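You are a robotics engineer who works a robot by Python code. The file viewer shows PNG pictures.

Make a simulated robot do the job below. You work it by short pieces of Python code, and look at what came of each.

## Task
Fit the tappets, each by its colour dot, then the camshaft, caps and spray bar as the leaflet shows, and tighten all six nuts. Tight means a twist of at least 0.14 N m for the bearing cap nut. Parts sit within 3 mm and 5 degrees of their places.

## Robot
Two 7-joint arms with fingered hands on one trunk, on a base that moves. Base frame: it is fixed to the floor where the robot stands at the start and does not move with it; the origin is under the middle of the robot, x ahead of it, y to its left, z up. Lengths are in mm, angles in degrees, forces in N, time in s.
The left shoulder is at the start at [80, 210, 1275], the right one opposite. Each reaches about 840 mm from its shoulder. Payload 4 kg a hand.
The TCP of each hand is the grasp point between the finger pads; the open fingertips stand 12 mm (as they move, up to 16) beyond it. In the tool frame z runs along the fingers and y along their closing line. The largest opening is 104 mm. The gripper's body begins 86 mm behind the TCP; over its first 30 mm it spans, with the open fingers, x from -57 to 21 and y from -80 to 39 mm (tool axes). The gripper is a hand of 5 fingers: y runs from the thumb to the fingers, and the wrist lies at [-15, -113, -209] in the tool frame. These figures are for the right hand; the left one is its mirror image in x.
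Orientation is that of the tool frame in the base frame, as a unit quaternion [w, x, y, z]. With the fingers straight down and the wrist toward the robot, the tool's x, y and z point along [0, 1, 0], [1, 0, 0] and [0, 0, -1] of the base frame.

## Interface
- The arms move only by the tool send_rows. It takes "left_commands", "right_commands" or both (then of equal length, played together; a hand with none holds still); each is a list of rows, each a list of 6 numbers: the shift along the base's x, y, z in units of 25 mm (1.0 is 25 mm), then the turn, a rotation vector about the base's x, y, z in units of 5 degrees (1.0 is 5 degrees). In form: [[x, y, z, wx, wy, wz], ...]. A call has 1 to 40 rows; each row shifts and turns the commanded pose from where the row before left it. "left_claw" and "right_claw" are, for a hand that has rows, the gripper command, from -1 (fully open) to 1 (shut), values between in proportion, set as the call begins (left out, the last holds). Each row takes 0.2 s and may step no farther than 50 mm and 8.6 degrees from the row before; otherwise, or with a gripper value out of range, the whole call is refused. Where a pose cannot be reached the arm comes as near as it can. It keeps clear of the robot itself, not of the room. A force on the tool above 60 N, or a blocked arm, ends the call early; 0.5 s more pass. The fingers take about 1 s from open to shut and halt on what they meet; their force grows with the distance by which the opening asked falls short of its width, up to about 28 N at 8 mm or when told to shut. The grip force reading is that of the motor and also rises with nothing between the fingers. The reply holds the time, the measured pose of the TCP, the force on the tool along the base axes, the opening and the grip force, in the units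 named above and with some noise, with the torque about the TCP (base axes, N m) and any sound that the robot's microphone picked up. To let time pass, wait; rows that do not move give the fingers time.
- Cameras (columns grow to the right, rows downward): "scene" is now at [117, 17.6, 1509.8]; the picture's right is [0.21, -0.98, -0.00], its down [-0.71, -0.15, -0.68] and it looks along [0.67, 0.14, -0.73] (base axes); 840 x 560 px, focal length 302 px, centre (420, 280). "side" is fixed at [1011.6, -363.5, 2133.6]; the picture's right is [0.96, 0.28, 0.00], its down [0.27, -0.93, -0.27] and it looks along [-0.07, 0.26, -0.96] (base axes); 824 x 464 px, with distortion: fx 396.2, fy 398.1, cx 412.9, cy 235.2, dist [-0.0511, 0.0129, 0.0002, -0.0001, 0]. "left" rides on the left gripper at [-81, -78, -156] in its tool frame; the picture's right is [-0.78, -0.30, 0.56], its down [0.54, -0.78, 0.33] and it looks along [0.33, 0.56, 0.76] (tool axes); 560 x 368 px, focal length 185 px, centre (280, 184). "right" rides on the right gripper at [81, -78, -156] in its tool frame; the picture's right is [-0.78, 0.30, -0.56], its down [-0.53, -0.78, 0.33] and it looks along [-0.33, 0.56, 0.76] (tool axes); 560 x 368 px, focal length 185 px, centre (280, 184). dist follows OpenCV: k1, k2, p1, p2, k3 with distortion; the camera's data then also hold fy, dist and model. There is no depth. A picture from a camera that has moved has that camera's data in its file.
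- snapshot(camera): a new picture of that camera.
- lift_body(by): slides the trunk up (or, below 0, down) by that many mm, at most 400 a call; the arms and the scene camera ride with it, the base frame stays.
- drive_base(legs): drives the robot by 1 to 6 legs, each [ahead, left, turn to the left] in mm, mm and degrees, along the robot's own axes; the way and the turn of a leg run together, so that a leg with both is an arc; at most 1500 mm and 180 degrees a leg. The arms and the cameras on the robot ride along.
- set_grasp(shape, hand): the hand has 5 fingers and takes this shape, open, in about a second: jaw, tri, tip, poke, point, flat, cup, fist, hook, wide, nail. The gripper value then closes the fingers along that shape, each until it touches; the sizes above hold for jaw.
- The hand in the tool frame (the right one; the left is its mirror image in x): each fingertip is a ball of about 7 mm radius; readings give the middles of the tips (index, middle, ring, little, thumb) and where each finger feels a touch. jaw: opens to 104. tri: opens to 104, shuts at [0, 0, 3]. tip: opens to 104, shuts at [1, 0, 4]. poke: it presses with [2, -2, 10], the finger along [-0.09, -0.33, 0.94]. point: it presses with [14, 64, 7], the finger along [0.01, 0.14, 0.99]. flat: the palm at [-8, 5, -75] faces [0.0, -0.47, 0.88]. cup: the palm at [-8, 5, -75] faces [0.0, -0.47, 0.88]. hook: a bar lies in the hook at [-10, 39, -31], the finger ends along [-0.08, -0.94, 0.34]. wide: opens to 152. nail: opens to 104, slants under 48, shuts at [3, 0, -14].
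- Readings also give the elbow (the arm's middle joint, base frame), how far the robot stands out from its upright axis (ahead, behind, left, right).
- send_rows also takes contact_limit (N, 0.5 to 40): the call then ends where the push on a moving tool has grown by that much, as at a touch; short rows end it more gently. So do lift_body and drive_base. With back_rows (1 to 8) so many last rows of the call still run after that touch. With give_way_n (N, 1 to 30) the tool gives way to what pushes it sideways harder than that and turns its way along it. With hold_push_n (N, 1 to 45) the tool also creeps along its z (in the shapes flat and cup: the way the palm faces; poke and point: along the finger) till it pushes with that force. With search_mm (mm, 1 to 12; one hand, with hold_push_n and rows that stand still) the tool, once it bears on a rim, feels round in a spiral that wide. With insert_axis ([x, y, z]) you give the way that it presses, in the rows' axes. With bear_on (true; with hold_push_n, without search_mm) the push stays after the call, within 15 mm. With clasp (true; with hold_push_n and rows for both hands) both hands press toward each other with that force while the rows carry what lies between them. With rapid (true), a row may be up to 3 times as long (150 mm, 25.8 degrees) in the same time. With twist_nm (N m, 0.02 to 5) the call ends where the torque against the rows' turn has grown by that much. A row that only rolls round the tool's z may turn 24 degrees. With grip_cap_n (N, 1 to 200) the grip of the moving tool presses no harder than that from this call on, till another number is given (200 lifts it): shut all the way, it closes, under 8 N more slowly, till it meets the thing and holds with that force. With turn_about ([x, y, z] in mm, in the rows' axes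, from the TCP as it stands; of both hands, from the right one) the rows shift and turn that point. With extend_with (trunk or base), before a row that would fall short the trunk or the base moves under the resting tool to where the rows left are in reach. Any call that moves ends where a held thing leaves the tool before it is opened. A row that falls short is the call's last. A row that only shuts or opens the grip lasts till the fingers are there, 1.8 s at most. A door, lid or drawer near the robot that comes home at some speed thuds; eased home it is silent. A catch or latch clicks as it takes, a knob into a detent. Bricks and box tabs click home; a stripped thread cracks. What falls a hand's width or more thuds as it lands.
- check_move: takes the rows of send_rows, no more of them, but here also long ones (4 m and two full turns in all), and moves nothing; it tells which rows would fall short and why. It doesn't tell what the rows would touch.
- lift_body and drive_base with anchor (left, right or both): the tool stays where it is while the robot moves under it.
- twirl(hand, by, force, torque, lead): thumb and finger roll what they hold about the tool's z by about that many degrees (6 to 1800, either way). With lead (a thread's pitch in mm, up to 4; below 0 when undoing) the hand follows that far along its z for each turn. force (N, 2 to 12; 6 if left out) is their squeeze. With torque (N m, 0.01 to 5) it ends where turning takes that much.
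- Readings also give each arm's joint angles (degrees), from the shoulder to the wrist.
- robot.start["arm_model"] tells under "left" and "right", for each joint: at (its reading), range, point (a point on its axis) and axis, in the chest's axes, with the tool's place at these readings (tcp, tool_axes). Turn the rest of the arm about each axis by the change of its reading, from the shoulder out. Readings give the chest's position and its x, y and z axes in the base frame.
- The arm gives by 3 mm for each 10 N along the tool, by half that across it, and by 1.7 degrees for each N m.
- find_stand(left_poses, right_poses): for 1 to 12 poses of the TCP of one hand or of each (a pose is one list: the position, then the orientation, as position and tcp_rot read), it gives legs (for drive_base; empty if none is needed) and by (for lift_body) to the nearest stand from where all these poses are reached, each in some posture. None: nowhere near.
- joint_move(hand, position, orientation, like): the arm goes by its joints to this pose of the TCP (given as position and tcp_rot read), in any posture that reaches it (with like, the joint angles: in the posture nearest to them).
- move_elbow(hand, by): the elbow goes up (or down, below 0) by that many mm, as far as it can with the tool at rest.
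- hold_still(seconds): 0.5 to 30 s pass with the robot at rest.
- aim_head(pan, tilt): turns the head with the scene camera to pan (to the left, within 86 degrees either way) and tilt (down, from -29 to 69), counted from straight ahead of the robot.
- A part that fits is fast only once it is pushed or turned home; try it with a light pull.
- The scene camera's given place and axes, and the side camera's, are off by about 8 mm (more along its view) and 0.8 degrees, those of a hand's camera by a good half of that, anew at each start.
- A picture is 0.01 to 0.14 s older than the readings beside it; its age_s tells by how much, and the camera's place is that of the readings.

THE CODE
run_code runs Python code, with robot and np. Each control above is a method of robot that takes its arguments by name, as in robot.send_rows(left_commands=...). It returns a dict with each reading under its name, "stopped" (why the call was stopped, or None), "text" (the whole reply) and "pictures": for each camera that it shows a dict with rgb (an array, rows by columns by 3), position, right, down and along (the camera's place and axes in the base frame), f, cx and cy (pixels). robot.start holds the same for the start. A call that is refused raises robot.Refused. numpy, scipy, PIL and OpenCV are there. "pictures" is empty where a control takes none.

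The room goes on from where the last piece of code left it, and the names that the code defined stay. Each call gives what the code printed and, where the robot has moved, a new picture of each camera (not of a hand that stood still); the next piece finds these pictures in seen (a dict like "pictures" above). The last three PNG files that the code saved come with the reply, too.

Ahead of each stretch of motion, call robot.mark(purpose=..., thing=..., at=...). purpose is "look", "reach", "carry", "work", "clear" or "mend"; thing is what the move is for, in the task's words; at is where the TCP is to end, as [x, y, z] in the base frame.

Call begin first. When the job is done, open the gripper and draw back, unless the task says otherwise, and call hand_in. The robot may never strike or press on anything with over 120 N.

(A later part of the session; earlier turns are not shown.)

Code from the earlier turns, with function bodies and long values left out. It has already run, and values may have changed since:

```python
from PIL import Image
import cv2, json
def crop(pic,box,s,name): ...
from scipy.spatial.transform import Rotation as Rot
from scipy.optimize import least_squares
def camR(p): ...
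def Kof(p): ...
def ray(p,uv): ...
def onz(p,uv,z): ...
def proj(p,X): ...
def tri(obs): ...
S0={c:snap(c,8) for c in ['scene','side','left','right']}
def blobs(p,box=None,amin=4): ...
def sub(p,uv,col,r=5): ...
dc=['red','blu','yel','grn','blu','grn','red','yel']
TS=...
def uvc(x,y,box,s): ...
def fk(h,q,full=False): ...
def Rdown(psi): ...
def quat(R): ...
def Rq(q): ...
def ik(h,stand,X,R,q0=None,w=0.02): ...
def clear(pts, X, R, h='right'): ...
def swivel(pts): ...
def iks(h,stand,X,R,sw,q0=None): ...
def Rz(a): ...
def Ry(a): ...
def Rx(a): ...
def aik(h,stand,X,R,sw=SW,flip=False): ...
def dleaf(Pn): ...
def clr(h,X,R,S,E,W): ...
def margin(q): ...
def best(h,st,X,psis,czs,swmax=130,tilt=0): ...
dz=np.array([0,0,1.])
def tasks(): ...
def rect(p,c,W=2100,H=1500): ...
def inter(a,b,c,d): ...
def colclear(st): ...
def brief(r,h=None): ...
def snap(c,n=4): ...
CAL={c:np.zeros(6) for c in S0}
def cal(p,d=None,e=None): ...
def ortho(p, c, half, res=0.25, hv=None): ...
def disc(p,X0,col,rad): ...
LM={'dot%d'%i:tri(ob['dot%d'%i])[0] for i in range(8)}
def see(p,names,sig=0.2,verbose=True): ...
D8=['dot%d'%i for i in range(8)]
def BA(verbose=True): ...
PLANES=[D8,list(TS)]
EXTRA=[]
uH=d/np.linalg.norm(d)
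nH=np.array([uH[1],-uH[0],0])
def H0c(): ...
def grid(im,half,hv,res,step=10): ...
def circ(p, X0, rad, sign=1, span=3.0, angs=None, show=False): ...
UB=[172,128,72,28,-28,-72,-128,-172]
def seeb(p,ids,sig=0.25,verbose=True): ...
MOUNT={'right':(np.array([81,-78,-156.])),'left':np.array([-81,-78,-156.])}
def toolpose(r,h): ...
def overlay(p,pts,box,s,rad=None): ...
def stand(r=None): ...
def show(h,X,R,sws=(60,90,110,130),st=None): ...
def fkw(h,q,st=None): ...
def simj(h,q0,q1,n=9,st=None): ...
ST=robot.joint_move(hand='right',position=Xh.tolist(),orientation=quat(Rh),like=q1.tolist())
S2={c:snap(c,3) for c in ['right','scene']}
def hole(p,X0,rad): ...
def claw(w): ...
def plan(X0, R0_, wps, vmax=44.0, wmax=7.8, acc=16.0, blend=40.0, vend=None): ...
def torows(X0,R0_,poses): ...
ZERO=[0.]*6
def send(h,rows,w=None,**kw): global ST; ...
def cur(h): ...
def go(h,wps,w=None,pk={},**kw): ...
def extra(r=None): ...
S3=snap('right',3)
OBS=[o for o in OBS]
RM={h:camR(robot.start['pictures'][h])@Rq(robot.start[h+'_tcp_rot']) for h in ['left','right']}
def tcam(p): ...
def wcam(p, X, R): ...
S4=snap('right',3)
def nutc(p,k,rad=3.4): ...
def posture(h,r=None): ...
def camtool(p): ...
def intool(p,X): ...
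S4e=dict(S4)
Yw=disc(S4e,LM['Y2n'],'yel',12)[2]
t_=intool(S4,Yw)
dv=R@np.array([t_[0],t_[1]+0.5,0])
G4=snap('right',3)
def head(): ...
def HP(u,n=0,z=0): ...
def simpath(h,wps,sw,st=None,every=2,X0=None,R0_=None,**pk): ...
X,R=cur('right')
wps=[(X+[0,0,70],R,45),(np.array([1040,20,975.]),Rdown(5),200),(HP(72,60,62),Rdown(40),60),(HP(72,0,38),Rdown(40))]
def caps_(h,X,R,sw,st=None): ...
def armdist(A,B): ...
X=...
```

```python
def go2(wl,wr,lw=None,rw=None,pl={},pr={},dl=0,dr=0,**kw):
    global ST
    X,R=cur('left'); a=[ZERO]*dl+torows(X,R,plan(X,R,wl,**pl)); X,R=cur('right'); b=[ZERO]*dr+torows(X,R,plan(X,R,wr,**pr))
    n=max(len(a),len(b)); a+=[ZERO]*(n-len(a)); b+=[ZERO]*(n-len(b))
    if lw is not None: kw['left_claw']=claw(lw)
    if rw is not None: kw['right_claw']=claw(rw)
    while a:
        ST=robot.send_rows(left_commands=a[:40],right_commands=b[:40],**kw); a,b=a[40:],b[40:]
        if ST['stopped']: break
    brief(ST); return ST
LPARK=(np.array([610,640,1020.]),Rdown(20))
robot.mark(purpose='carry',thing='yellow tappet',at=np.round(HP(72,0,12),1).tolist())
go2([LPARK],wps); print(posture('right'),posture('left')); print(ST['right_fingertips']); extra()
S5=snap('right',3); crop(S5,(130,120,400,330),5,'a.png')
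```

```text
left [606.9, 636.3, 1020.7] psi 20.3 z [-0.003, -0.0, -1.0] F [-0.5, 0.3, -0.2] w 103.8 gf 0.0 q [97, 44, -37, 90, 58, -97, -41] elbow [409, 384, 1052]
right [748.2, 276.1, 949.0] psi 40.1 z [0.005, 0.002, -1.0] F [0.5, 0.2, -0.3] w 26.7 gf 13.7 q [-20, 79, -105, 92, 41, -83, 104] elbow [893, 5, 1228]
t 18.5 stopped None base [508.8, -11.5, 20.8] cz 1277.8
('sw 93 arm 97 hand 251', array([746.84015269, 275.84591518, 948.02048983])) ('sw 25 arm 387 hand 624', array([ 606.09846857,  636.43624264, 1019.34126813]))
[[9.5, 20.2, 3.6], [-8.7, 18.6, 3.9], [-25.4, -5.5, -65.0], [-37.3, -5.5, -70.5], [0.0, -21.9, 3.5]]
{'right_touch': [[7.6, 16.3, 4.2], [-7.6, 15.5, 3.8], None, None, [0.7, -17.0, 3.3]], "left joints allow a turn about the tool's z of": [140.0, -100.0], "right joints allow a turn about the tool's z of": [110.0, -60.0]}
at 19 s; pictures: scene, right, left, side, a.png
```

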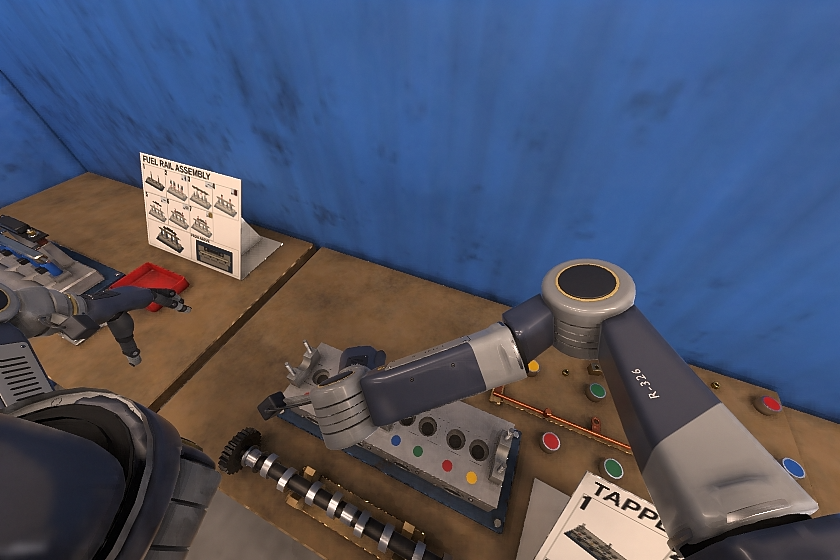

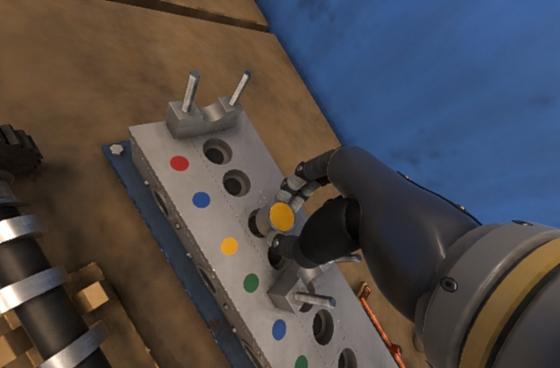

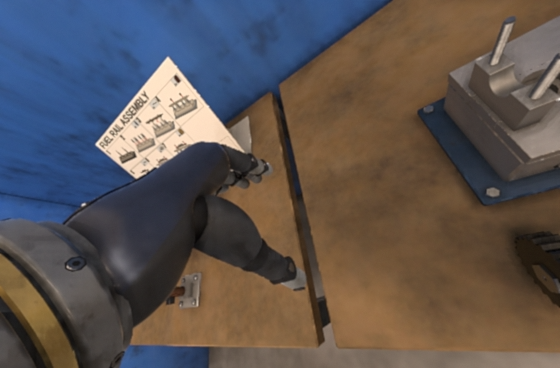

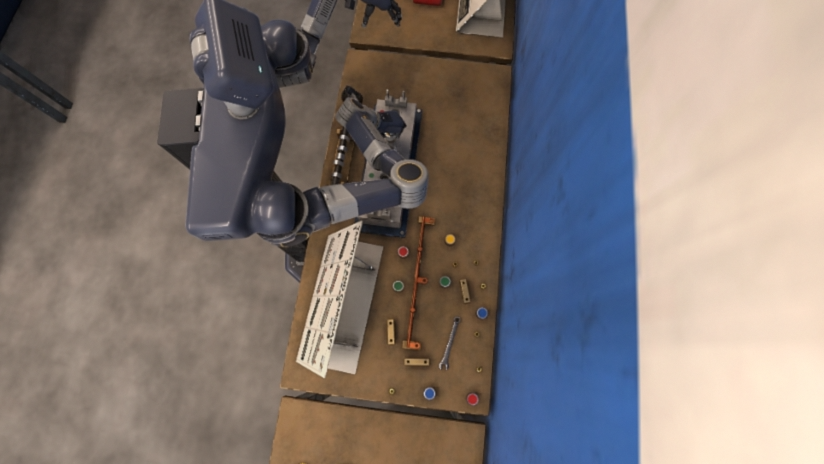

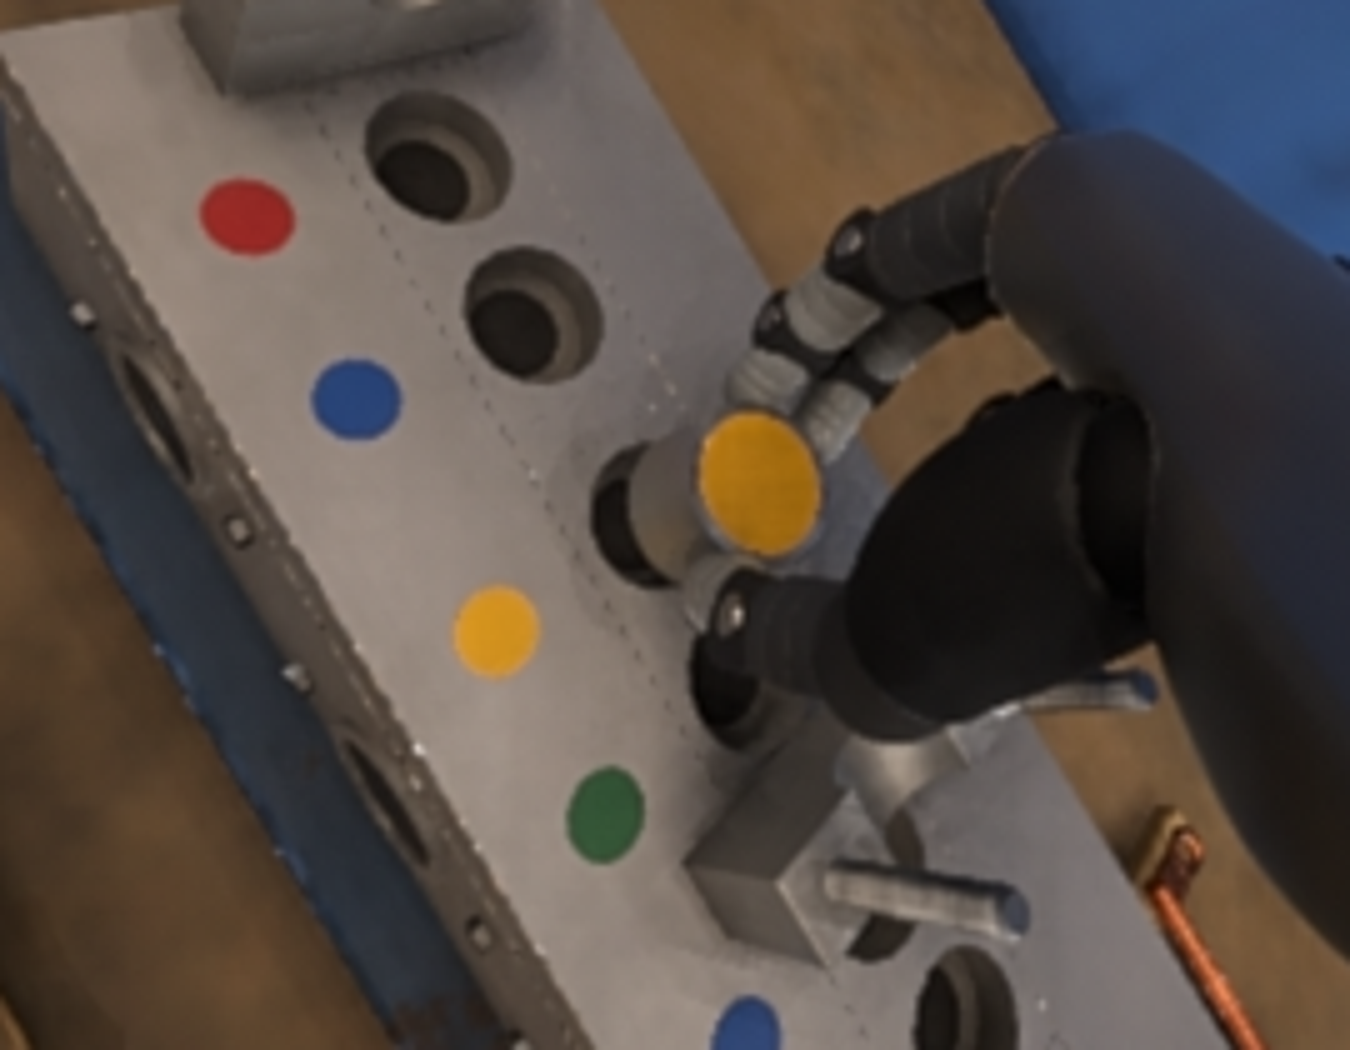

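```python
def pnp(p,obs,prior=(2.,.3)):
    X=np.array([o[0] for o in obs]);U=np.array([o[1] for o in obs])
    s=least_squares(lambda e:np.r_[((proj(cal(p,None,e),X)-U)/0.12).ravel(),e[:3]/prior[0],e[3:]/prior[1]],np.zeros(6),loss='soft_l1',f_scale=2)
    p['eps']=s.x; return np.round(s.x,2),round(float(np.sqrt((s.fun[:-6]**2).mean())*0.12),2)
def dotobs(p,ids): return [(LM['dot%d'%i],disc(p,LM['dot%d'%i],dc[i],8)[0]) for i in ids]
def boreobs(p,ids): return [(HP(UB[i]),circ(p,HP(UB[i]),17.4)[0]) for i in ids]
o=dotobs(S5,[0,1,2,3,4])+boreobs(S5,[0,1,5]); print(pnp(S5,o,(5,1)))
o=dotobs(S5,[0,1,2,3,4])+boreobs(S5,[0,1,5]); print(pnp(S5,o,(5,1)))
print('cam reported->tool',np.round(camtool(S5)[0],1),'reading',ST['right_position'])
q=cal(S5); Rt=camR(q).T@RM['right']; print('pnp cam',np.round(q['position'],2), 'tool z',np.round(Rt[:,2],4))
q0=cal(wcam(S5,np.array(ST['right_position']),camtool(S5)[1])); print('reading cam',np.round(q0['position'],2),'reported cam',np.round(cal(S5,None,np.zeros(6))['position'],2))
for p,Xr in [(S2['right'],(1162.3,-439.4,924.5)),(S3,(1164.2,-443.2,845.4)),(S4,(1198.0,-389.2,844.2)),(G4,(1197.0,-390.1,844.5))]:
    out=[]
    for pp in (dict(p,eps=np.zeros(6)),wcam(p,np.array(Xr),camtool(p)[1])):
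        out.append([np.round(circ(pp,X0,3.6,1,2.)[2][:2],1).tolist() for X0 in ([1235,-371,832.],[1201,-267,832.])])
    print(np.round(camtool(p)[0]-Xr,1),out)
for zt_ in (-5,-7,-9):
    Xt=camtool(q|{'cam':'right'})[0]
    z=ST['right_position'][2]-zt_
    uv,rr,Xd=disc(S5,np.r_[HP(72)[:2],z],'yel',12); print(zt_,round(rr,2),np.round(Xd-HP(72),2))
print('radius on table',disc(G4,LM['Y2n'],'yel',12)[1],disc(S4,LM['Y2n'],'yel',12)[1])
```

```text
(array([-1.04,  2.04, -0.13,  0.13, -0.06,  0.05]), 0.05)
(array([-1.05,  2.  , -0.12,  0.12, -0.06,  0.05]), 0.05)
cam reported->tool [750.5 276.2 947.7] reading [748.2, 276.1, 949.0]
pnp cam [ 635.    286.53 1105.7 ] tool z [ 0.0027  0.0028 -1.    ]
reading cam [ 633.98  287.81 1108.18] reported cam [ 636.32  287.94 1106.87]
[ 2.2 -0.5 -0.2] [[[1235.8, -370.8], [1202.4, -267.3]], [[1233.7, -370.3], [1200.3, -266.8]]]
[-0.2  0.4 -1.4] [[[1235.1, -371.9], [1201.3, -267.7]], [[1235.9, -372.6], [1201.9, -267.6]]]
[-1.2  1.9 -1.2] [[[1233.9, -371.7], [1201.0, -267.9]], [[1235.6, -374.3], [1202.4, -269.8]]]
[ 0.8 -0.2  0.1] [[[1234.8, -372.9], [1201.6, -268.5]], [[1233.9, -372.6], [1200.8, -268.3]]]
-5 14.1 [-0.67 -0.84 44.43]
-7 13.92 [-2.17 -0.71 46.43]
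-9 13.74 [-3.67 -0.57 48.43]
radius on table 13.377014727251215 13.24924892458402
at 19 s; pictures: none, as the robot has not moved
```

```python
def rel(h,steps,w=None,**kw):
    return send(h,[[*(np.array(s,float)[:3]/25),*(np.array(s[3:],float)/5 if len(s)>3 else [0,0,0])] for s in steps],w,**kw)
robot.mark(purpose='carry',thing='yellow tappet',at=np.round(HP(72,0,11),1).tolist())
rel('right',[[2.0,0.8,-5],[0,0,-6],[0,0,-5]]+[[0,0,-2]]*9,contact_limit=4); brief(ST,'right'); extra(); print(ST['right_fingertips'])
S6=snap('right',3); o=dotobs(S6,[0,1,2,3,4])+boreobs(S6,[0,1]); print(pnp(S6,o,(5,1)), np.round(cal(S6)['position'],2),np.round(cal(S6)['position']-cal(S5)['position'],2))
crop(S6,(200,150,340,290),7,'a.png')
```

```text
right [751.3, 275.7, 930.0] psi 40.1 z [0.005, 0.002, -1.0] F [0.3, 0.4, -0.3] w 26.9 gf 13.9 q [-20, 77, -106, 91, 38, -81, 104] elbow [892, -1, 1215]
t 20.6 stopped stopped in row 8 (right hand): the force on the tool changed by as much as was asked; the commanded pose now lies on the row's line, as far along as the tool got base [508.8, -11.5, 20.8] cz 1277.7
{'right_touch': [[8.3, 16.7, 3.9], [-6.7, 15.1, 4.6], None, None, [1.4, -18.3, 3.7]], "right joints allow a turn about the tool's z of": [110.0, -60.0], 'stopped in row 8 (right hand)': "the force on the tool changed by as much as was asked; the commanded pose now lies on the row's line, as far along as the tool got"}
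[[9.5, 20.2, 3.6], [-8.7, 18.6, 3.9], [-25.4, -5.5, -65.0], [-37.3, -5.5, -70.5], [1.0, -22.6, 3.2]]
(array([ 0.41,  1.36,  1.29,  0.12, -0.17,  0.13]), 0.06) [ 637.91  286.77 1086.37] [  2.91   0.24 -19.33]
at 21 s; pictures: scene, right, side, a.png
```

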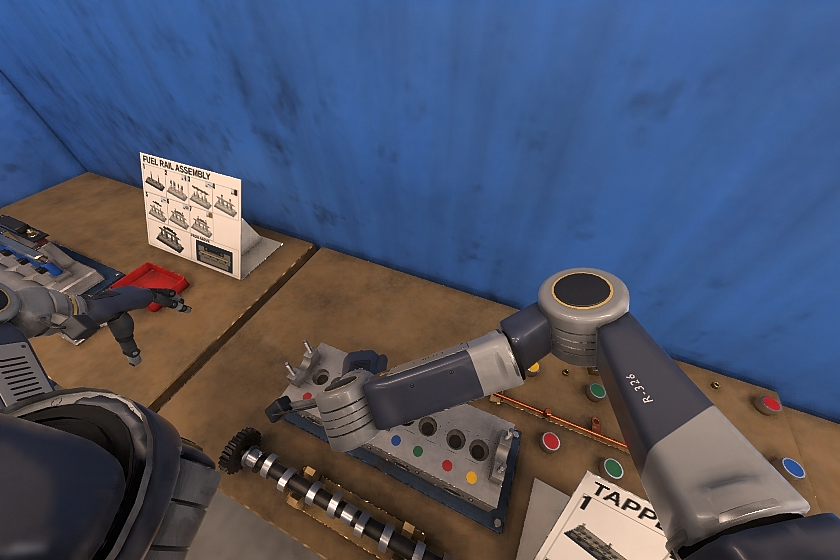

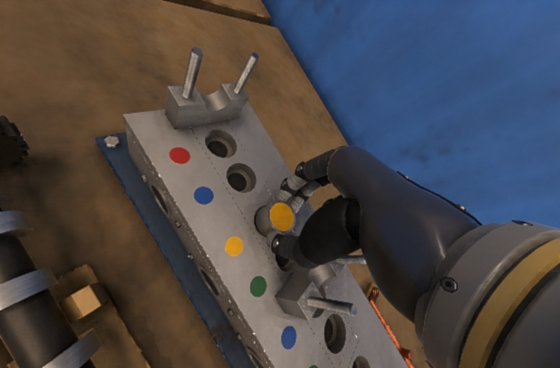

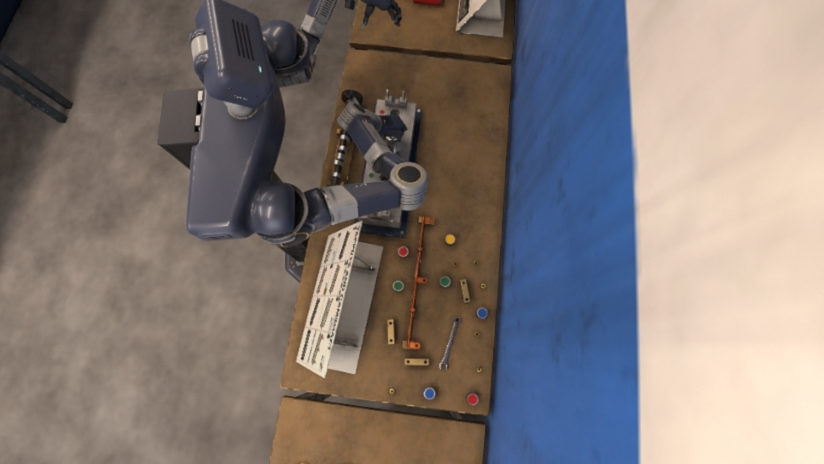

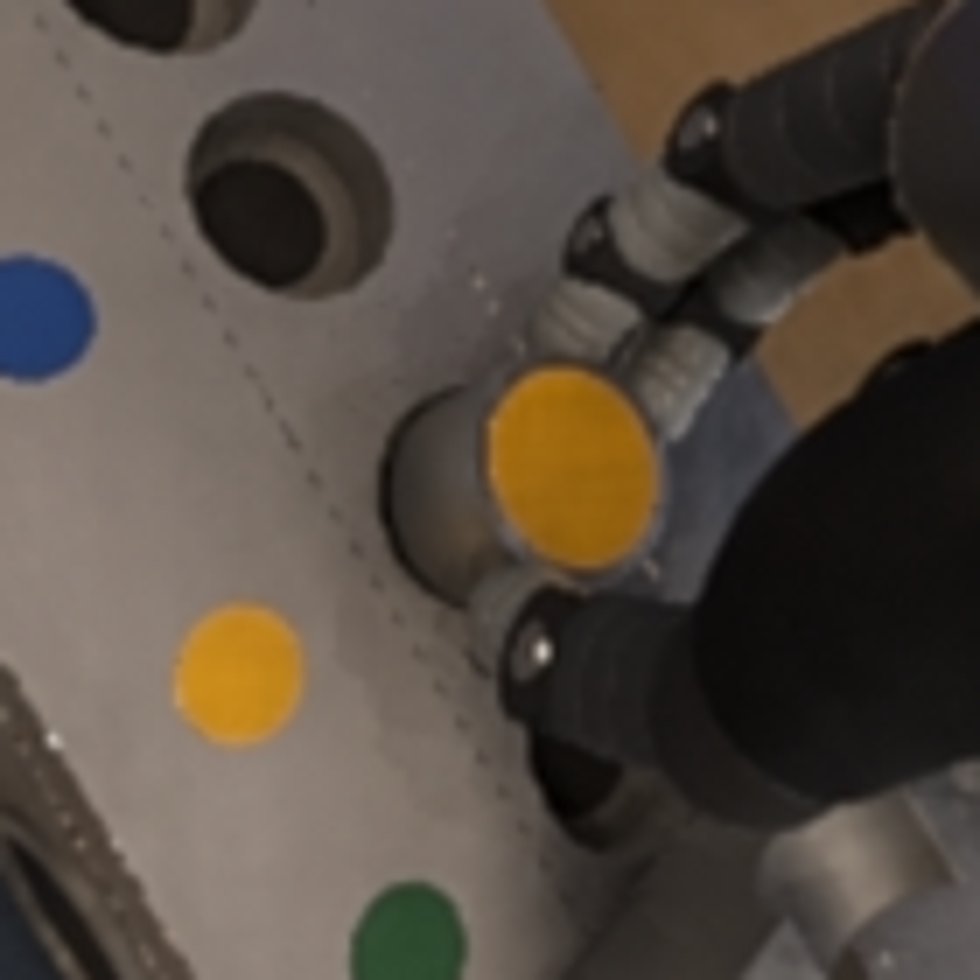

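```python
def draw(p,c,half,res,circles,gam=1.0):
    im,X=ortho(cal(p),c,half,res); im=(255*(im/255.)**gam).astype(np.uint8)
    for C,r_ in circles:
        Cp=onz(cal(p),proj(cal(p),C)[0],c[2]); k=(cal(p)['position'][2]-c[2])/(cal(p)['position'][2]-C[2])
        cv2.circle(im,(int(round((half-(Cp-c)@uH)/res*16)),int(round((half-(Cp-c)@nH)/res*16))),int(r_*k/res*16),(0,255,0),1,cv2.LINE_AA,4)
    return grid(im,half,half,res,5)
for hh in (24,25,26,27):
    uv,rr,Xd=disc(S6,HP(72,0,hh),'yel',12); print(hh,round(rr,2),np.round(Xd-HP(72),2))
Image.fromarray(np.hstack([draw(S6,HP(72),40,0.1,[(HP(72),17.4)],.7),draw(S6,HP(128),40,0.1,[(HP(128),17.4),(HP(128,0,-15),17.4)],.7)])).save('a.png')
print([np.round(circ(S6,HP(u),17.4)[1],2) for u in (128,172)],[np.round(circ(S5,HP(u),17.4)[1],2) for u in (128,172,-72)])
print(circ(G4,LM['Y2n'],17,-1,2)[1:3],circ(S4,LM['Y2n'],17,-1,2)[1:3],circ(S3,LM['Y2n'],17,-1,2)[1:3])
```

```text
24 14.15 [ 2.13 -0.5  24.  ]
25 14.06 [ 1.39 -0.43 25.  ]
26 13.97 [ 0.64 -0.37 26.  ]
27 13.88 [-0.1 -0.3 27. ]
[np.float64(17.41), np.float64(17.46)] [np.float64(17.45), np.float64(17.46), np.float64(17.44)]
(np.float64(17.153560229749413), array([1198.13539338, -391.27923638,  850.7255621 ])) (np.float64(17.103290293877688), array([1197.40173297, -389.65144561,  850.7255621 ])) (np.float64(16.984194014196433), array([1196.90893897, -389.89280845,  850.7255621 ]))
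at 21 s; pictures: a.png
```

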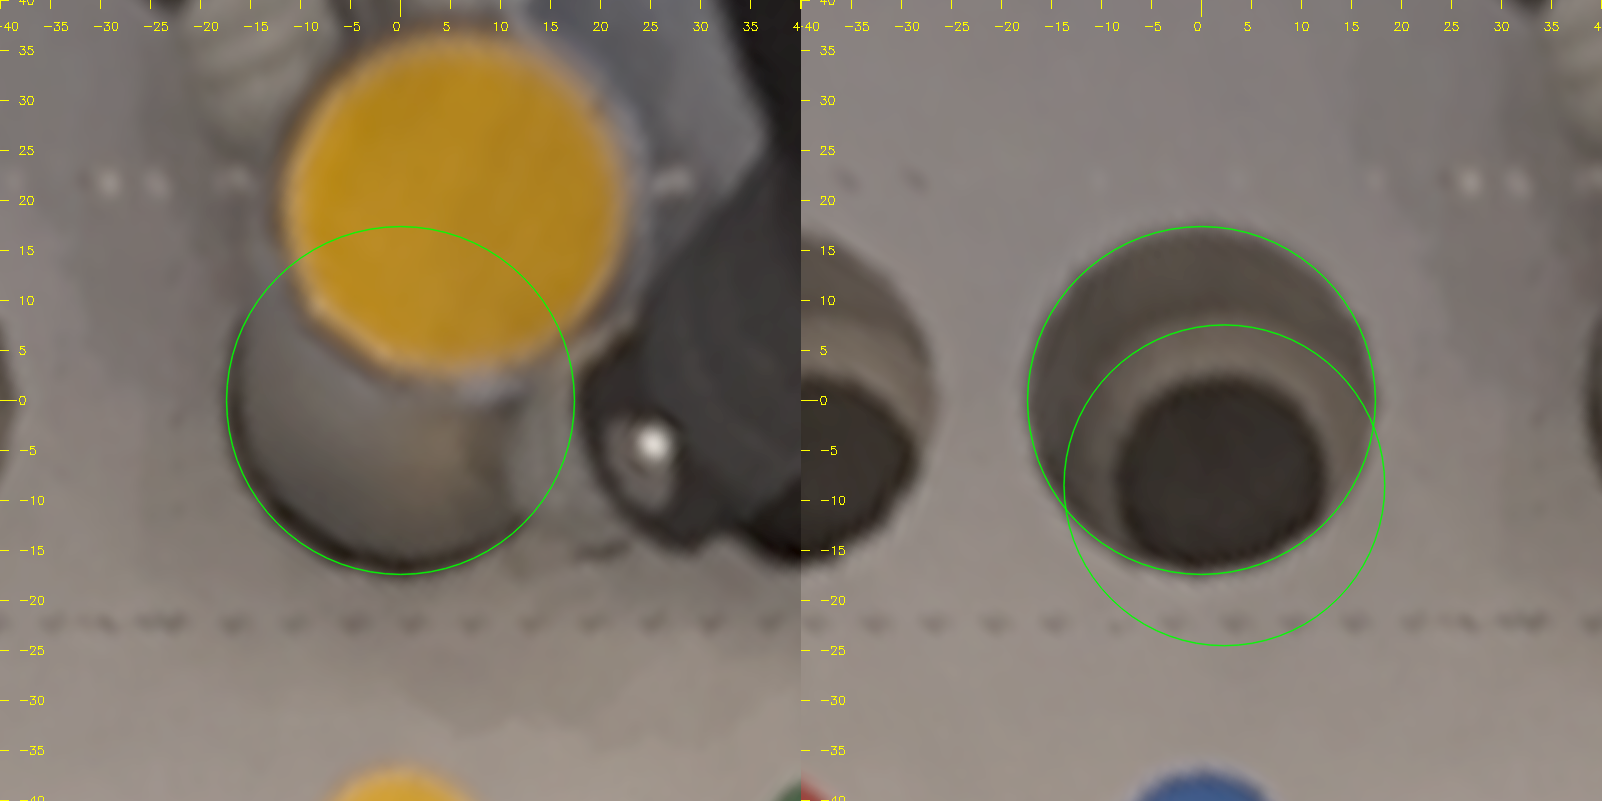

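```python
rel('right',[[-1.0,0.4,0],[0,0,0]]+[[0,0,-2]]*7,contact_limit=4); brief(ST,'right'); extra(); print(ST['right_fingertips'])
S7=snap('right',3); o=dotobs(S7,[0,1,2,3,4])+boreobs(S7,[0,1]); print(pnp(S7,o,(5,1)), np.round(cal(S7)['position'],2),np.round(cal(S7)['position']-cal(S6)['position'],2))
Image.fromarray(draw(S7,HP(72),40,0.1,[(HP(72),17.4)],.7)).save('a.png')
```

```text
right [750.6, 277.1, 927.4] psi 40.1 z [0.005, 0.002, -1.0] F [-1.2, 0.0, -0.7] w 26.9 gf 14.5 q [-21, 76, -106, 90, 38, -81, 104] elbow [894, 1, 1209]
t 22.2 stopped stopped in row 6 (right hand): the force on the tool changed by as much as was asked; the commanded pose now lies on the row's line, as far along as the tool got base [508.8, -11.5, 20.8] cz 1277.7
{'right_touch': [[8.0, 16.0, 4.1], [-7.5, 15.7, 3.9], None, None, [2.5, -18.0, 3.7]], "right joints allow a turn about the tool's z of": [110.0, -60.0], 'stopped in row 6 (right hand)': "the force on the tool changed by as much as was asked; the commanded pose now lies on the row's line, as far along as the tool got"}
[[9.5, 20.2, 3.6], [-8.7, 18.6, 3.9], [-25.4, -5.5, -65.0], [-37.3, -5.5, -70.5], [1.0, -22.6, 3.2]]
(array([ 0.78,  1.95,  1.66,  0.22, -0.16,  0.09]), 0.05) [ 636.58  287.02 1083.99] [-1.33  0.25 -2.37]
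at 22 s; pictures: scene, side, a.png
```

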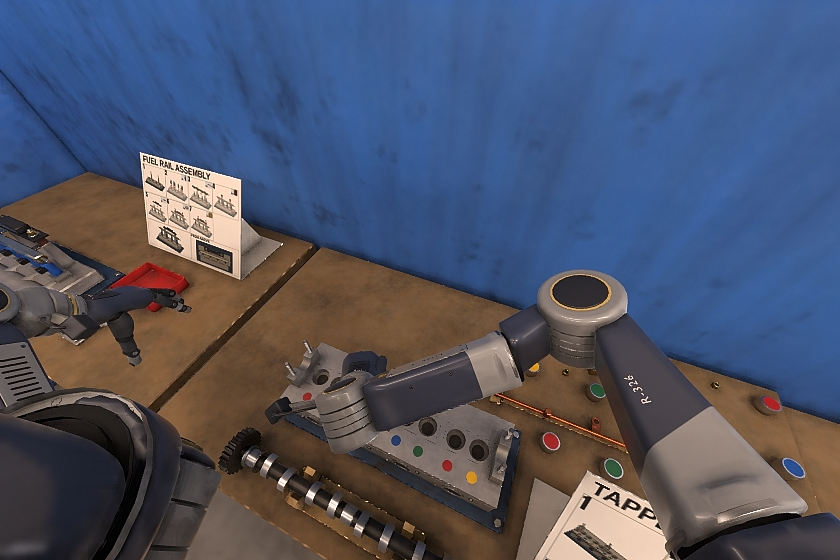

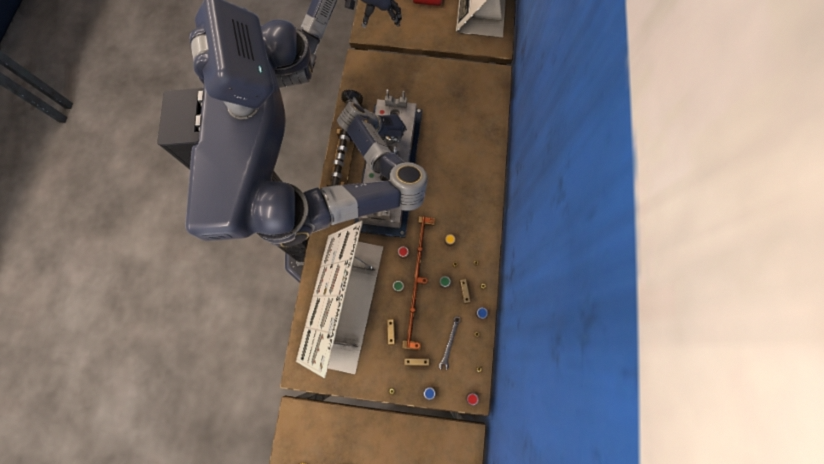

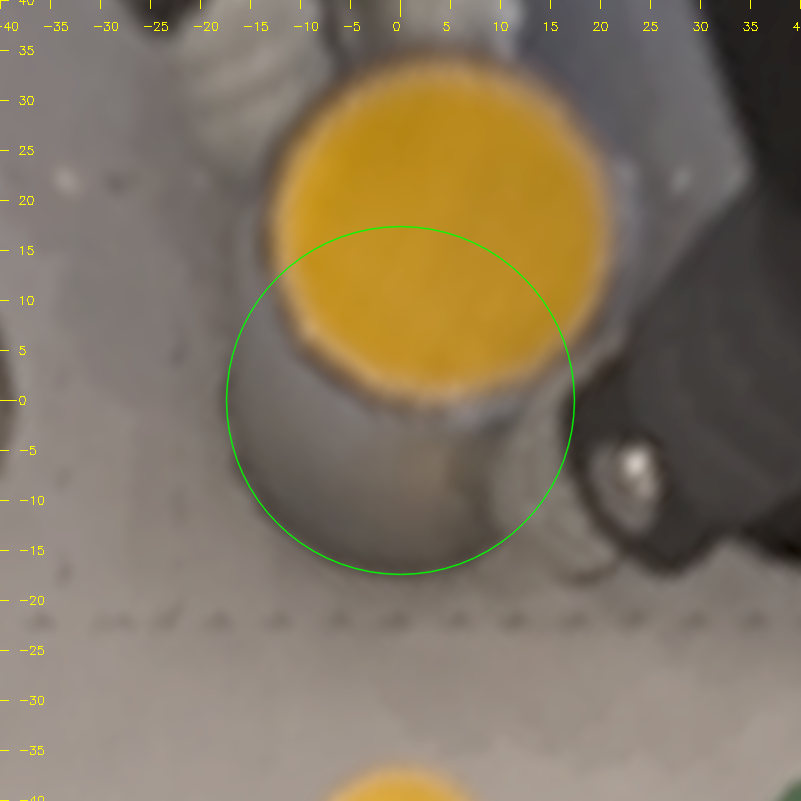

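```python
for hh in (22,23,24,25):
    uv,rr,Xd=disc(S7,HP(72,0,hh),'yel',12); print(hh,round(rr,2),np.round(Xd-HP(72),2))
robot.mark(purpose='work',thing='yellow tappet',at=np.round(HP(72,0,11),1).tolist())
send('right',[ZERO]*3,hold_push_n=6,search_mm=2); brief(ST,'right'); extra(); print(ST['right_fingertips'])
S8=snap('right',3); o=dotobs(S8,[0,1,2,3,4])+boreobs(S8,[0,1]); print(pnp(S8,o,(5,1)), np.round(cal(S8)['position'],2),np.round(cal(S8)['position']-cal(S7)['position'],2))
Image.fromarray(draw(S8,HP(72),40,0.1,[(HP(72),17.4)],.7)).save('a.png')
```

```text
22 14.11 [ 0.79  0.16 22.  ]
23 14.01 [ 0.05  0.22 23.  ]
24 13.92 [-0.7   0.28 24.  ]
25 13.83 [-1.45  0.34 25.  ]
right [748.8, 277.0, 915.8] psi 39.9 z [0.004, 0.0, -1.0] F [2.7, 0.8, 0.1] w 25.5 gf 14.3 q [-20, 72, -104, 90, 34, -82, 102] elbow [891, -4, 1190]
t 39.9 stopped None base [508.8, -11.5, 20.8] cz 1277.7
{'left_mean force': [-0.02, -0.03, -0.08], 'right_mean force': [-0.09, -0.25, 2.91], 'right_touch': [[8.1, 17.4, 3.8], [-7.5, 15.2, 4.0], None, None, [1.3, -18.3, 4.0]], "right joints allow a turn about the tool's z of": [110.0, -60.0], 'the right tool went since the first touch': [-0.4, -0.6, 0.4]}
[[9.0, 21.9, 3.5], [-8.1, 19.8, 4.0], [-25.8, -4.2, -65.3], [-37.3, -5.5, -70.5], [1.7, -22.1, 3.0]]
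(array([ 0.25,  2.23,  0.44,  0.1 , -0.06,  0.18]), 0.05) [ 635.93  287.46 1073.83] [ -0.64   0.43 -10.16]
at 40 s; pictures: scene, right, side, a.png
```

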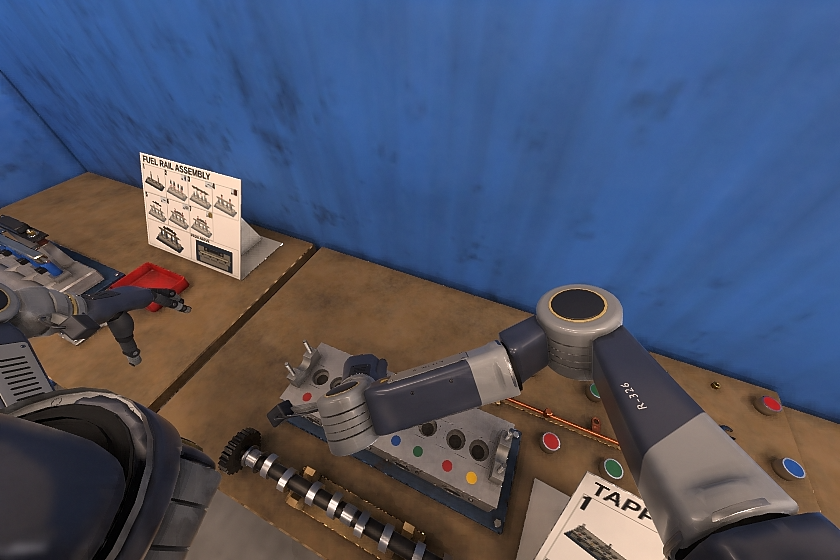

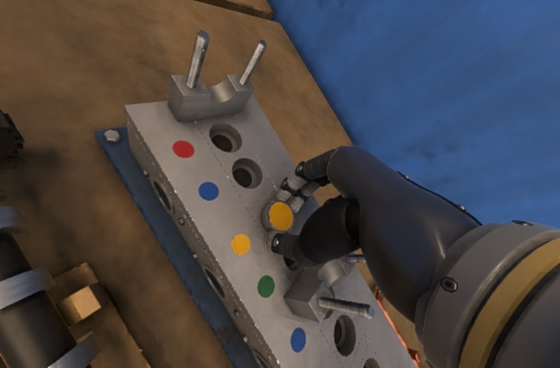

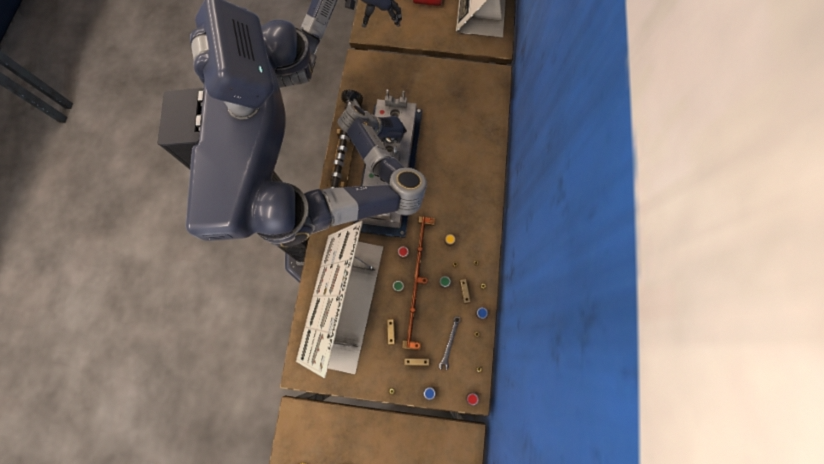

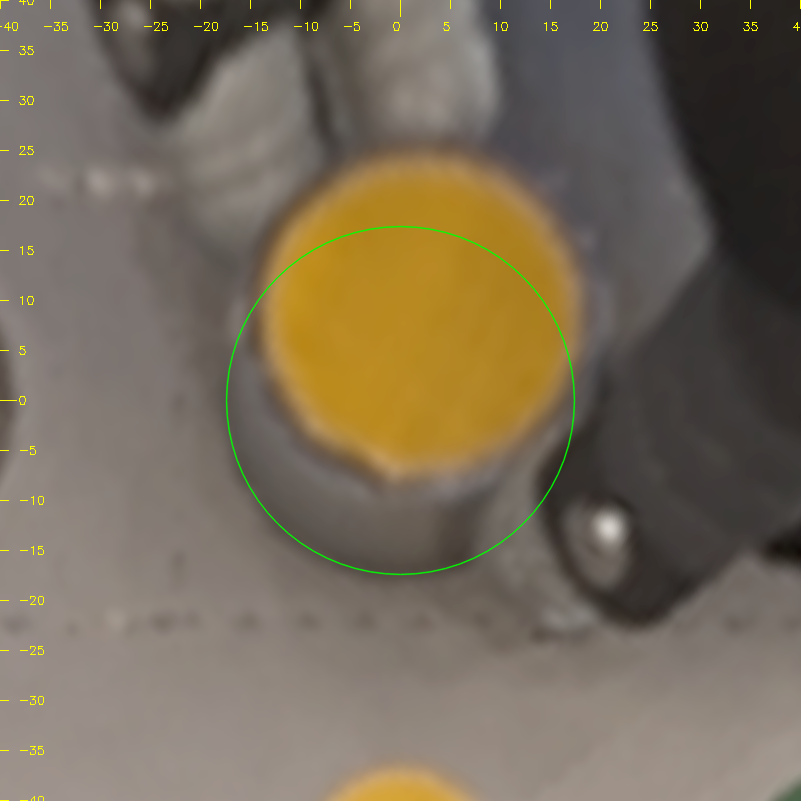

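```python
def tapz(p,i,col):
    # height of a tappet's top if it stands centred in bore i, and the miss across the view
    h_=12.
    for it in range(3):
        Xd=disc(p,HP(UB[i],0,h_),col,12)[2]; o=cal(p)['position']; v=Xd-o; t=((HP(UB[i])-o)[:2]@v[:2])/(v[:2]@v[:2]); Xn=o+v*t; h_=Xn[2]-HP(0)[2]
    return round(h_,2),np.round((Xn-HP(UB[i]))[:2],2)
print(tapz(S8,2,'yel'))
robot.mark(purpose='clear',thing='yellow tappet',at=ST['right_position'])
send('right',[ZERO],w=46); brief(ST,'right'); extra()
S9=snap('right',3); o=dotobs(S9,[0,1,2,3,4])+boreobs(S9,[0,1]); print(pnp(S9,o,(5,1)), np.round(cal(S9)['position']-cal(S8)['position'],2)); print(tapz(S9,2,'yel'))
crop(S9,(200,150,340,290),7,'a.png')
```

```text
(np.float64(11.58), array([0.02, 0.25]))
right [748.2, 276.0, 916.9] psi 39.9 z [0.004, 0.003, -1.0] F [0.1, 0.0, 0.0] w 47.5 gf 2.8 q [-20, 72, -104, 90, 34, -82, 102] elbow [890, -3, 1192]
t 41.4 stopped None base [508.7, -11.5, 20.8] cz 1277.8
{'left_mean force': [0.02, 0.11, -0.18], 'right_mean force': [0.91, 0.14, 0.83], 'right_touch': [[13.3, 31.7, 12.2], None, None, None, [3.3, -35.6, 12.5]], "right joints allow a turn about the tool's z of": [110.0, -60.0]}
(array([-0.35,  3.23,  1.44,  0.22, -0.05,  0.08]), 0.06) [-1.04 -0.46  0.07]
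(np.float64(10.95), array([0.01, 0.16]))
at 41 s; pictures: scene, right, side, a.png
```

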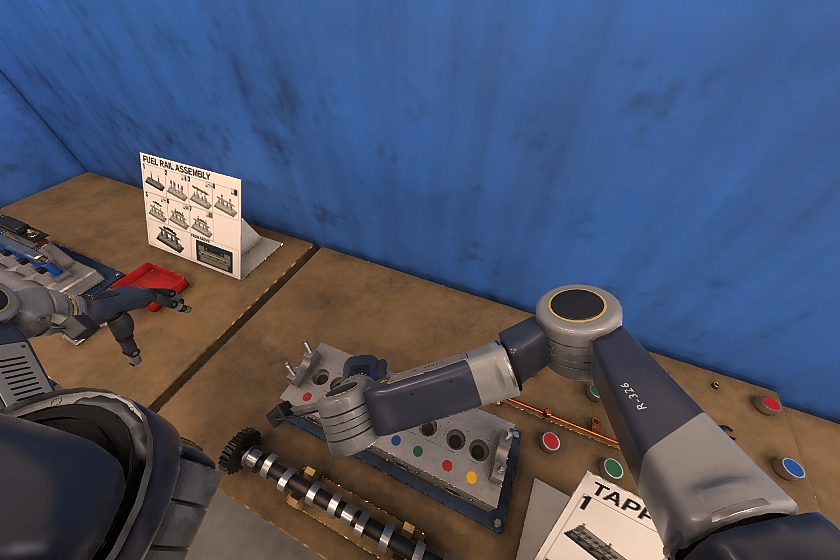

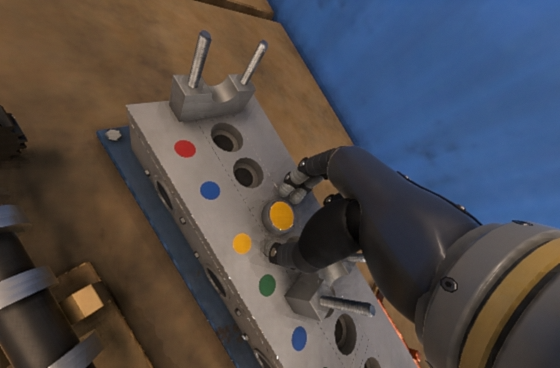

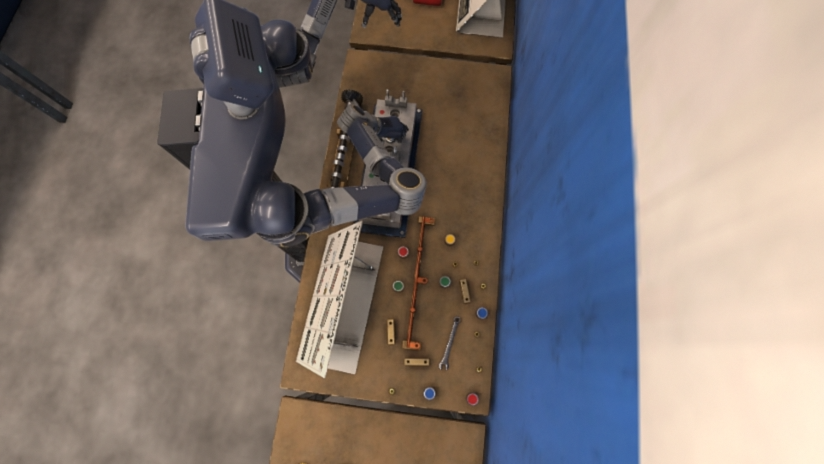

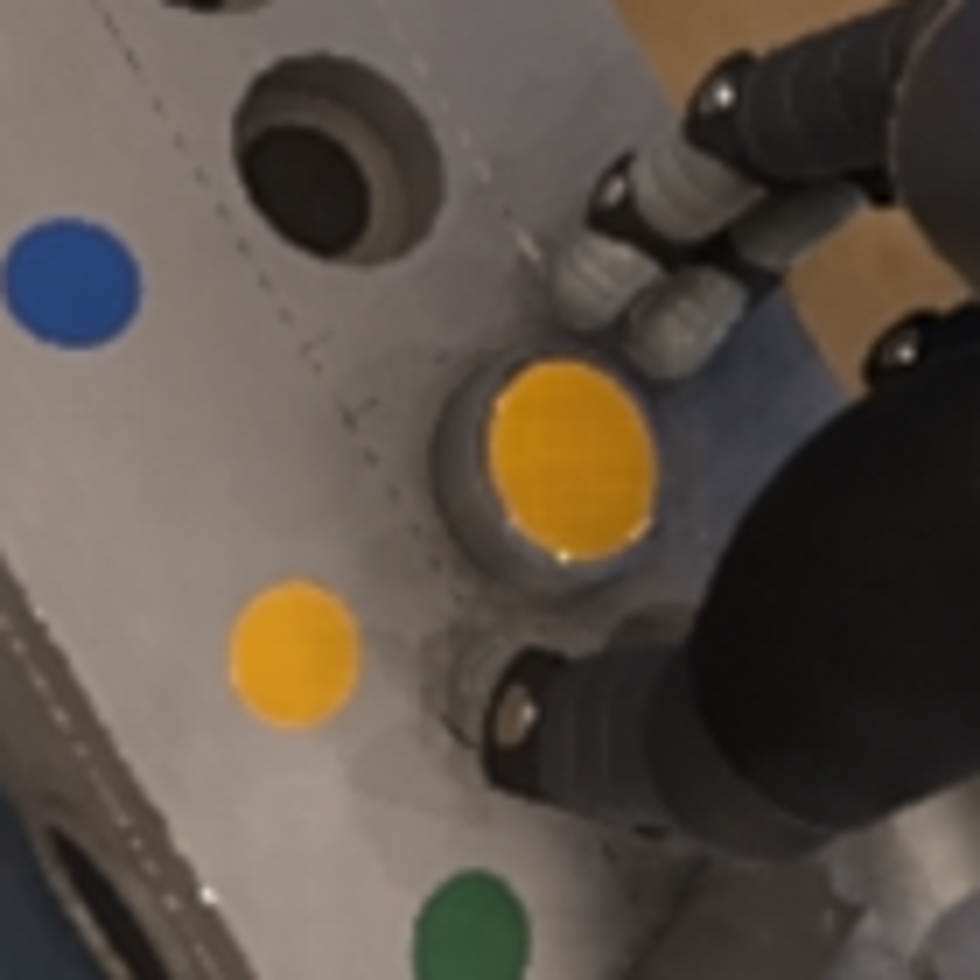

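```python
import inspect
def BA(verbose=True):
    cams=list(CAL); names=sorted({o[1] for o in OBS}); views=[]
    for o in OBS:
        if not any(o[0] is v for v in views): views.append(o[0])
    vi=[[i for i,o in enumerate(OBS) if o[0] is v] for v in views]
    x0=np.r_[np.concatenate([CAL[c] for c in cams]),np.concatenate([v.get('eps',np.zeros(6)) for v in views]),np.concatenate([LM[k] for k in names])]
    nv=len(views); U=np.array([o[2] for o in OBS]); SG=np.array([o[3] for o in OBS]); li=np.array([names.index(o[1]) for o in OBS])
    base=[(np.array(v['position'],float),camR(v),Kof(v),np.array(v.get('dist',[0]*5),float)) for v in views]
    es=[np.array([.7,.7,.7,.07,.07,.07])*{'side':1e-2,'scene':.7}.get(v['cam'],1) for v in views]
    def f(x):
        C=x[:24].reshape(4,6); E=x[24:24+6*nv].reshape(nv,6); Xs=x[24+6*nv:].reshape(-1,3); out=np.zeros((len(OBS),2))
        D=np.array([C[cams.index(v['cam'])] for v in views])+E; RR=Rot.from_rotvec(np.radians(D[:,3:])).as_matrix()
        for j,(o,R,K,k) in enumerate(base):
            c=(((Xs[li[vi[j]]]-o)@R.T)-D[j,:3])@RR[j]; n=c[:,:2]/c[:,2:]
            if k[0]:
                r2=(n**2).sum(1,keepdims=True); a,b=n[:,:1],n[:,1:]
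                n=n*(1+k[0]*r2+k[1]*r2**2)+np.c_[2*k[2]*a*b+k[3]*(r2+2*a*a),k[2]*(r2+2*b*b)+2*k[3]*a*b]
            out[vi[j]]=n*[K[0,0],K[1,1]]+K[:2,2]
        pr=[C[i]/(np.array([6,6,9,.6,.6,.6])*(1 if c in('scene','side') else .6)) for i,c in enumerate(cams)]
        ex=[]
        for grp in PLANES:
            z=np.array([Xs[names.index(k),2] for k in grp if k in names])
            if len(z): ex.append((z-z.mean())/0.1)
        for fn in EXTRA: ex.append(fn(dict(zip(cams,C)),dict(zip(names,Xs))))
        return np.concatenate([((out-U)/SG[:,None]).ravel(),*pr,(E/np.array(es)).ravel(),*ex])
    s=least_squares(f,x0,method='lm',max_nfev=20000); x=s.x
    for i,c in enumerate(cams): CAL[c]=x[6*i:6*i+6].copy()
    for j,v in enumerate(views): v['eps']=x[24+6*j:30+6*j].copy()
    for i,k in enumerate(names): LM[k]=x[24+6*nv+3*i:27+6*nv+3*i].copy()
    res=s.fun[:2*len(OBS)].reshape(-1,2)*SG[:,None]; sd=np.sqrt(np.diag(np.linalg.inv(s.jac.T@s.jac)))
    for i,c in enumerate(cams): print(c,np.round(CAL[c],2),'+-',np.round(sd[6*i:6*i+6],2))
    if verbose:
        for j,v in enumerate(views): print(' view',v['cam'],'rms %.2f'%np.sqrt((res[vi[j]]**2).mean()),np.round(v['eps'],2),[(OBS[i][1],np.round(res[i],1).tolist()) for i in vi[j] if np.abs(res[i]).max()>2.5*SG[i]])
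        for i,k in enumerate(names): print(k,np.round(LM[k],1),np.round(sd[24+6*nv+3*i:27+6*nv+3*i],1))
for p in (S5,S7,S9):
    see(p,D8[:5],0.12,False); seeb(p,[0,1],0.12,False)
EXTRA[:]=[lambda C,X:np.array([(X['dot2'][2]-904.6)/0.4])]
BA()
for i in (3,4): LM['b%d'%i]=HP(UB[i])
c_,uH,nH=head(); HY=np.degrees(np.arctan2(nH[1],nH[0])); print(c_,HY,[np.round([(LM['b%d'%i]-c_)@uH,(LM['b%d'%i]-c_)@nH],2).tolist() for i in (0,1,2,5,6,7)])
ys=np.arange(-560,0,3.);zs=np.arange(900,1300,3.); out=[]
for dd in np.arange(1185,1250,3.):
    X=nH*dd+uH*(ys[None,:,None]-50)+dz*zs[:,None,None]; a=[]
    for p in (S0['scene'],S0['side']):
        uv=proj(cal(p),X.reshape(-1,3)).reshape(len(zs),len(ys),2).astype(np.float32); g=cv2.remap(p['rgb'][...,2].astype(np.float32),uv[...,0],uv[...,1],cv2.INTER_LINEAR)
        a.append(np.clip(cv2.GaussianBlur(g,(0,0),2)-cv2.GaussianBlur(g,(0,0),8),-8,8)[10:-10,10:-10])
    out.append((int(dd),round(float(np.corrcoef(a[0].ravel(),a[1].ravel())[0,1]),2)))
print(out); print({k:round(LM[k]@nH) for k in TS})
```

```text
scene [ 1.    2.59 -1.14 -0.68 -0.12  0.08] +- [1.31 1.29 0.92 0.09 0.07 0.07]
side [ 0.07  2.06  6.47  0.11  0.17 -0.08] +- [4.74 3.68 1.87 0.15 0.21 0.08]
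left [ 4.56  2.25  6.48 -0.48  0.19 -0.01] +- [1.41 1.35 1.13 0.12 0.15 0.09]
right [-2.48  2.06  0.53  0.02 -0.17  0.11] +- [1.06 1.   0.77 0.14 0.14 0.09]
 view scene rms 0.06 [-0.12 -0.02 -0.09 -0.   -0.02 -0.  ] []
 view left rms 0.08 [ 0.17 -0.01  0.05 -0.01  0.01  0.  ] []
 view side rms 0.07 [ 0.  0. -0. -0.  0. -0.] []
 view scene rms 0.04 [ 0.05 -0.02 -0.01 -0.   -0.   -0.01] []
 view right rms 0.07 [ 0.31 -0.18 -0.36  0.    0.01  0.02] []
 view left rms 0.05 [ 0.    0.1   0.06 -0.01 -0.01 -0.  ] []
 view right rms 0.04 [ 0.28  1.    0.07 -0.05  0.01 -0.01] []
 view scene rms 0.05 [ 0.07  0.03  0.07 -0.    0.   -0.  ] []
 view right rms 0.02 [-0.6  -0.04 -0.17  0.   -0.02  0.  ] []
 view right rms 0.03 [ 0.15 -0.88  0.15  0.03  0.   -0.  ] []
 view scene rms 0.06 [0.   0.02 0.02 0.   0.02 0.02] []
 view side rms 0.09 [-0. -0.  0.  0. -0.  0.] []
 view right rms 0.03 [-0.68 -0.12 -0.98 -0.01 -0.03  0.  ] []
 view right rms 0.02 [ 0.59 -0.43  0.72  0.03  0.02 -0.01] []
 view right rms 0.02 [-0.14  0.74  0.59 -0.01  0.    0.  ] []
B1 [1198.3 -200.2  845.5] [1.  1.  0.9]
B2 [1101.4 -479.9  845.5] [1.  1.  0.9]
G1 [ 915.1 -192.3  845.5] [0.7 0.8 0.9]
G2 [1058.  -135.5  845.5] [0.8 1.  0.9]
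R1 [898.1 -78.7 845.5] [0.7 0.9 0.9]
R2 [1231.2 -459.4  845.5] [1.1 1.1 0.9]
Y1 [1037.6    6.3  845.5] [0.9 1.  0.9]
Y2 [1162.4 -440.5  845.5] [1.  1.  0.9]
Y2n [1196.5 -388.6  845.5] [1.  1.  0.9]
b0 [733.2 377.1 904.7] [0.9 1.  0.4]
b1 [740.1 333.6 904.7] [0.9 0.9 0.4]
b2 [748.9 278.1 904.7] [0.9 1.  0.4]
b5 [771.9 136.1 904.7] [0.8 1.  0.4]
b6 [780.8  80.8 904.7] [0.8 1.  0.4]
b7 [787.7  37.2 904.7] [0.8 1.  0.4]
dot0 [687.8 369.7 904.7] [0.9 0.9 0.4]
dot1 [694.8 326.3 904.7] [0.9 0.9 0.4]
dot2 [703.6 271.  904.7] [0.8 0.9 0.4]
dot3 [710.5 227.4 904.7] [0.8 0.9 0.4]
dot4 [719.4 172.  904.7] [0.8 0.9 0.4]
dot5 [726.5 128.7 904.7] [0.8 0.9 0.4]
dot6 [735.4  73.3 904.7] [0.8 0.9 0.4]
dot7 [742.4  30.  904.7] [0.7 0.9 0.4]
[760.46292541 207.10223775 904.72966953] 9.130185796667861 [[172.13, 0.05], [128.11, -0.0], [71.95, -0.13], [-71.92, 0.03], [-127.89, 0.06], [-172.09, -0.04]]
[(1185, -0.18), (1188, -0.17), (1191, -0.11), (1194, -0.02), (1197, 0.09), (1200, 0.23), (1203, 0.39), (1206, 0.6), (1209, 0.82), (1212, 0.96), (1215, 0.94), (1218, 0.8), (1221, 0.63), (1224, 0.47), (1227, 0.33), (1230, 0.21), (1233, 0.1), (1236, 0.01), (1239, -0.08), (1242, -0.16), (1245, -0.21), (1248, -0.25)]
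{'R1': 874, 'R2': 1143, 'Y1': 1025, 'Y2': 1078, 'G1': 873, 'G2': 1023, 'B1': 1151, 'B2': 1011}
at 41 s; pictures: none, as the robot has not moved
```

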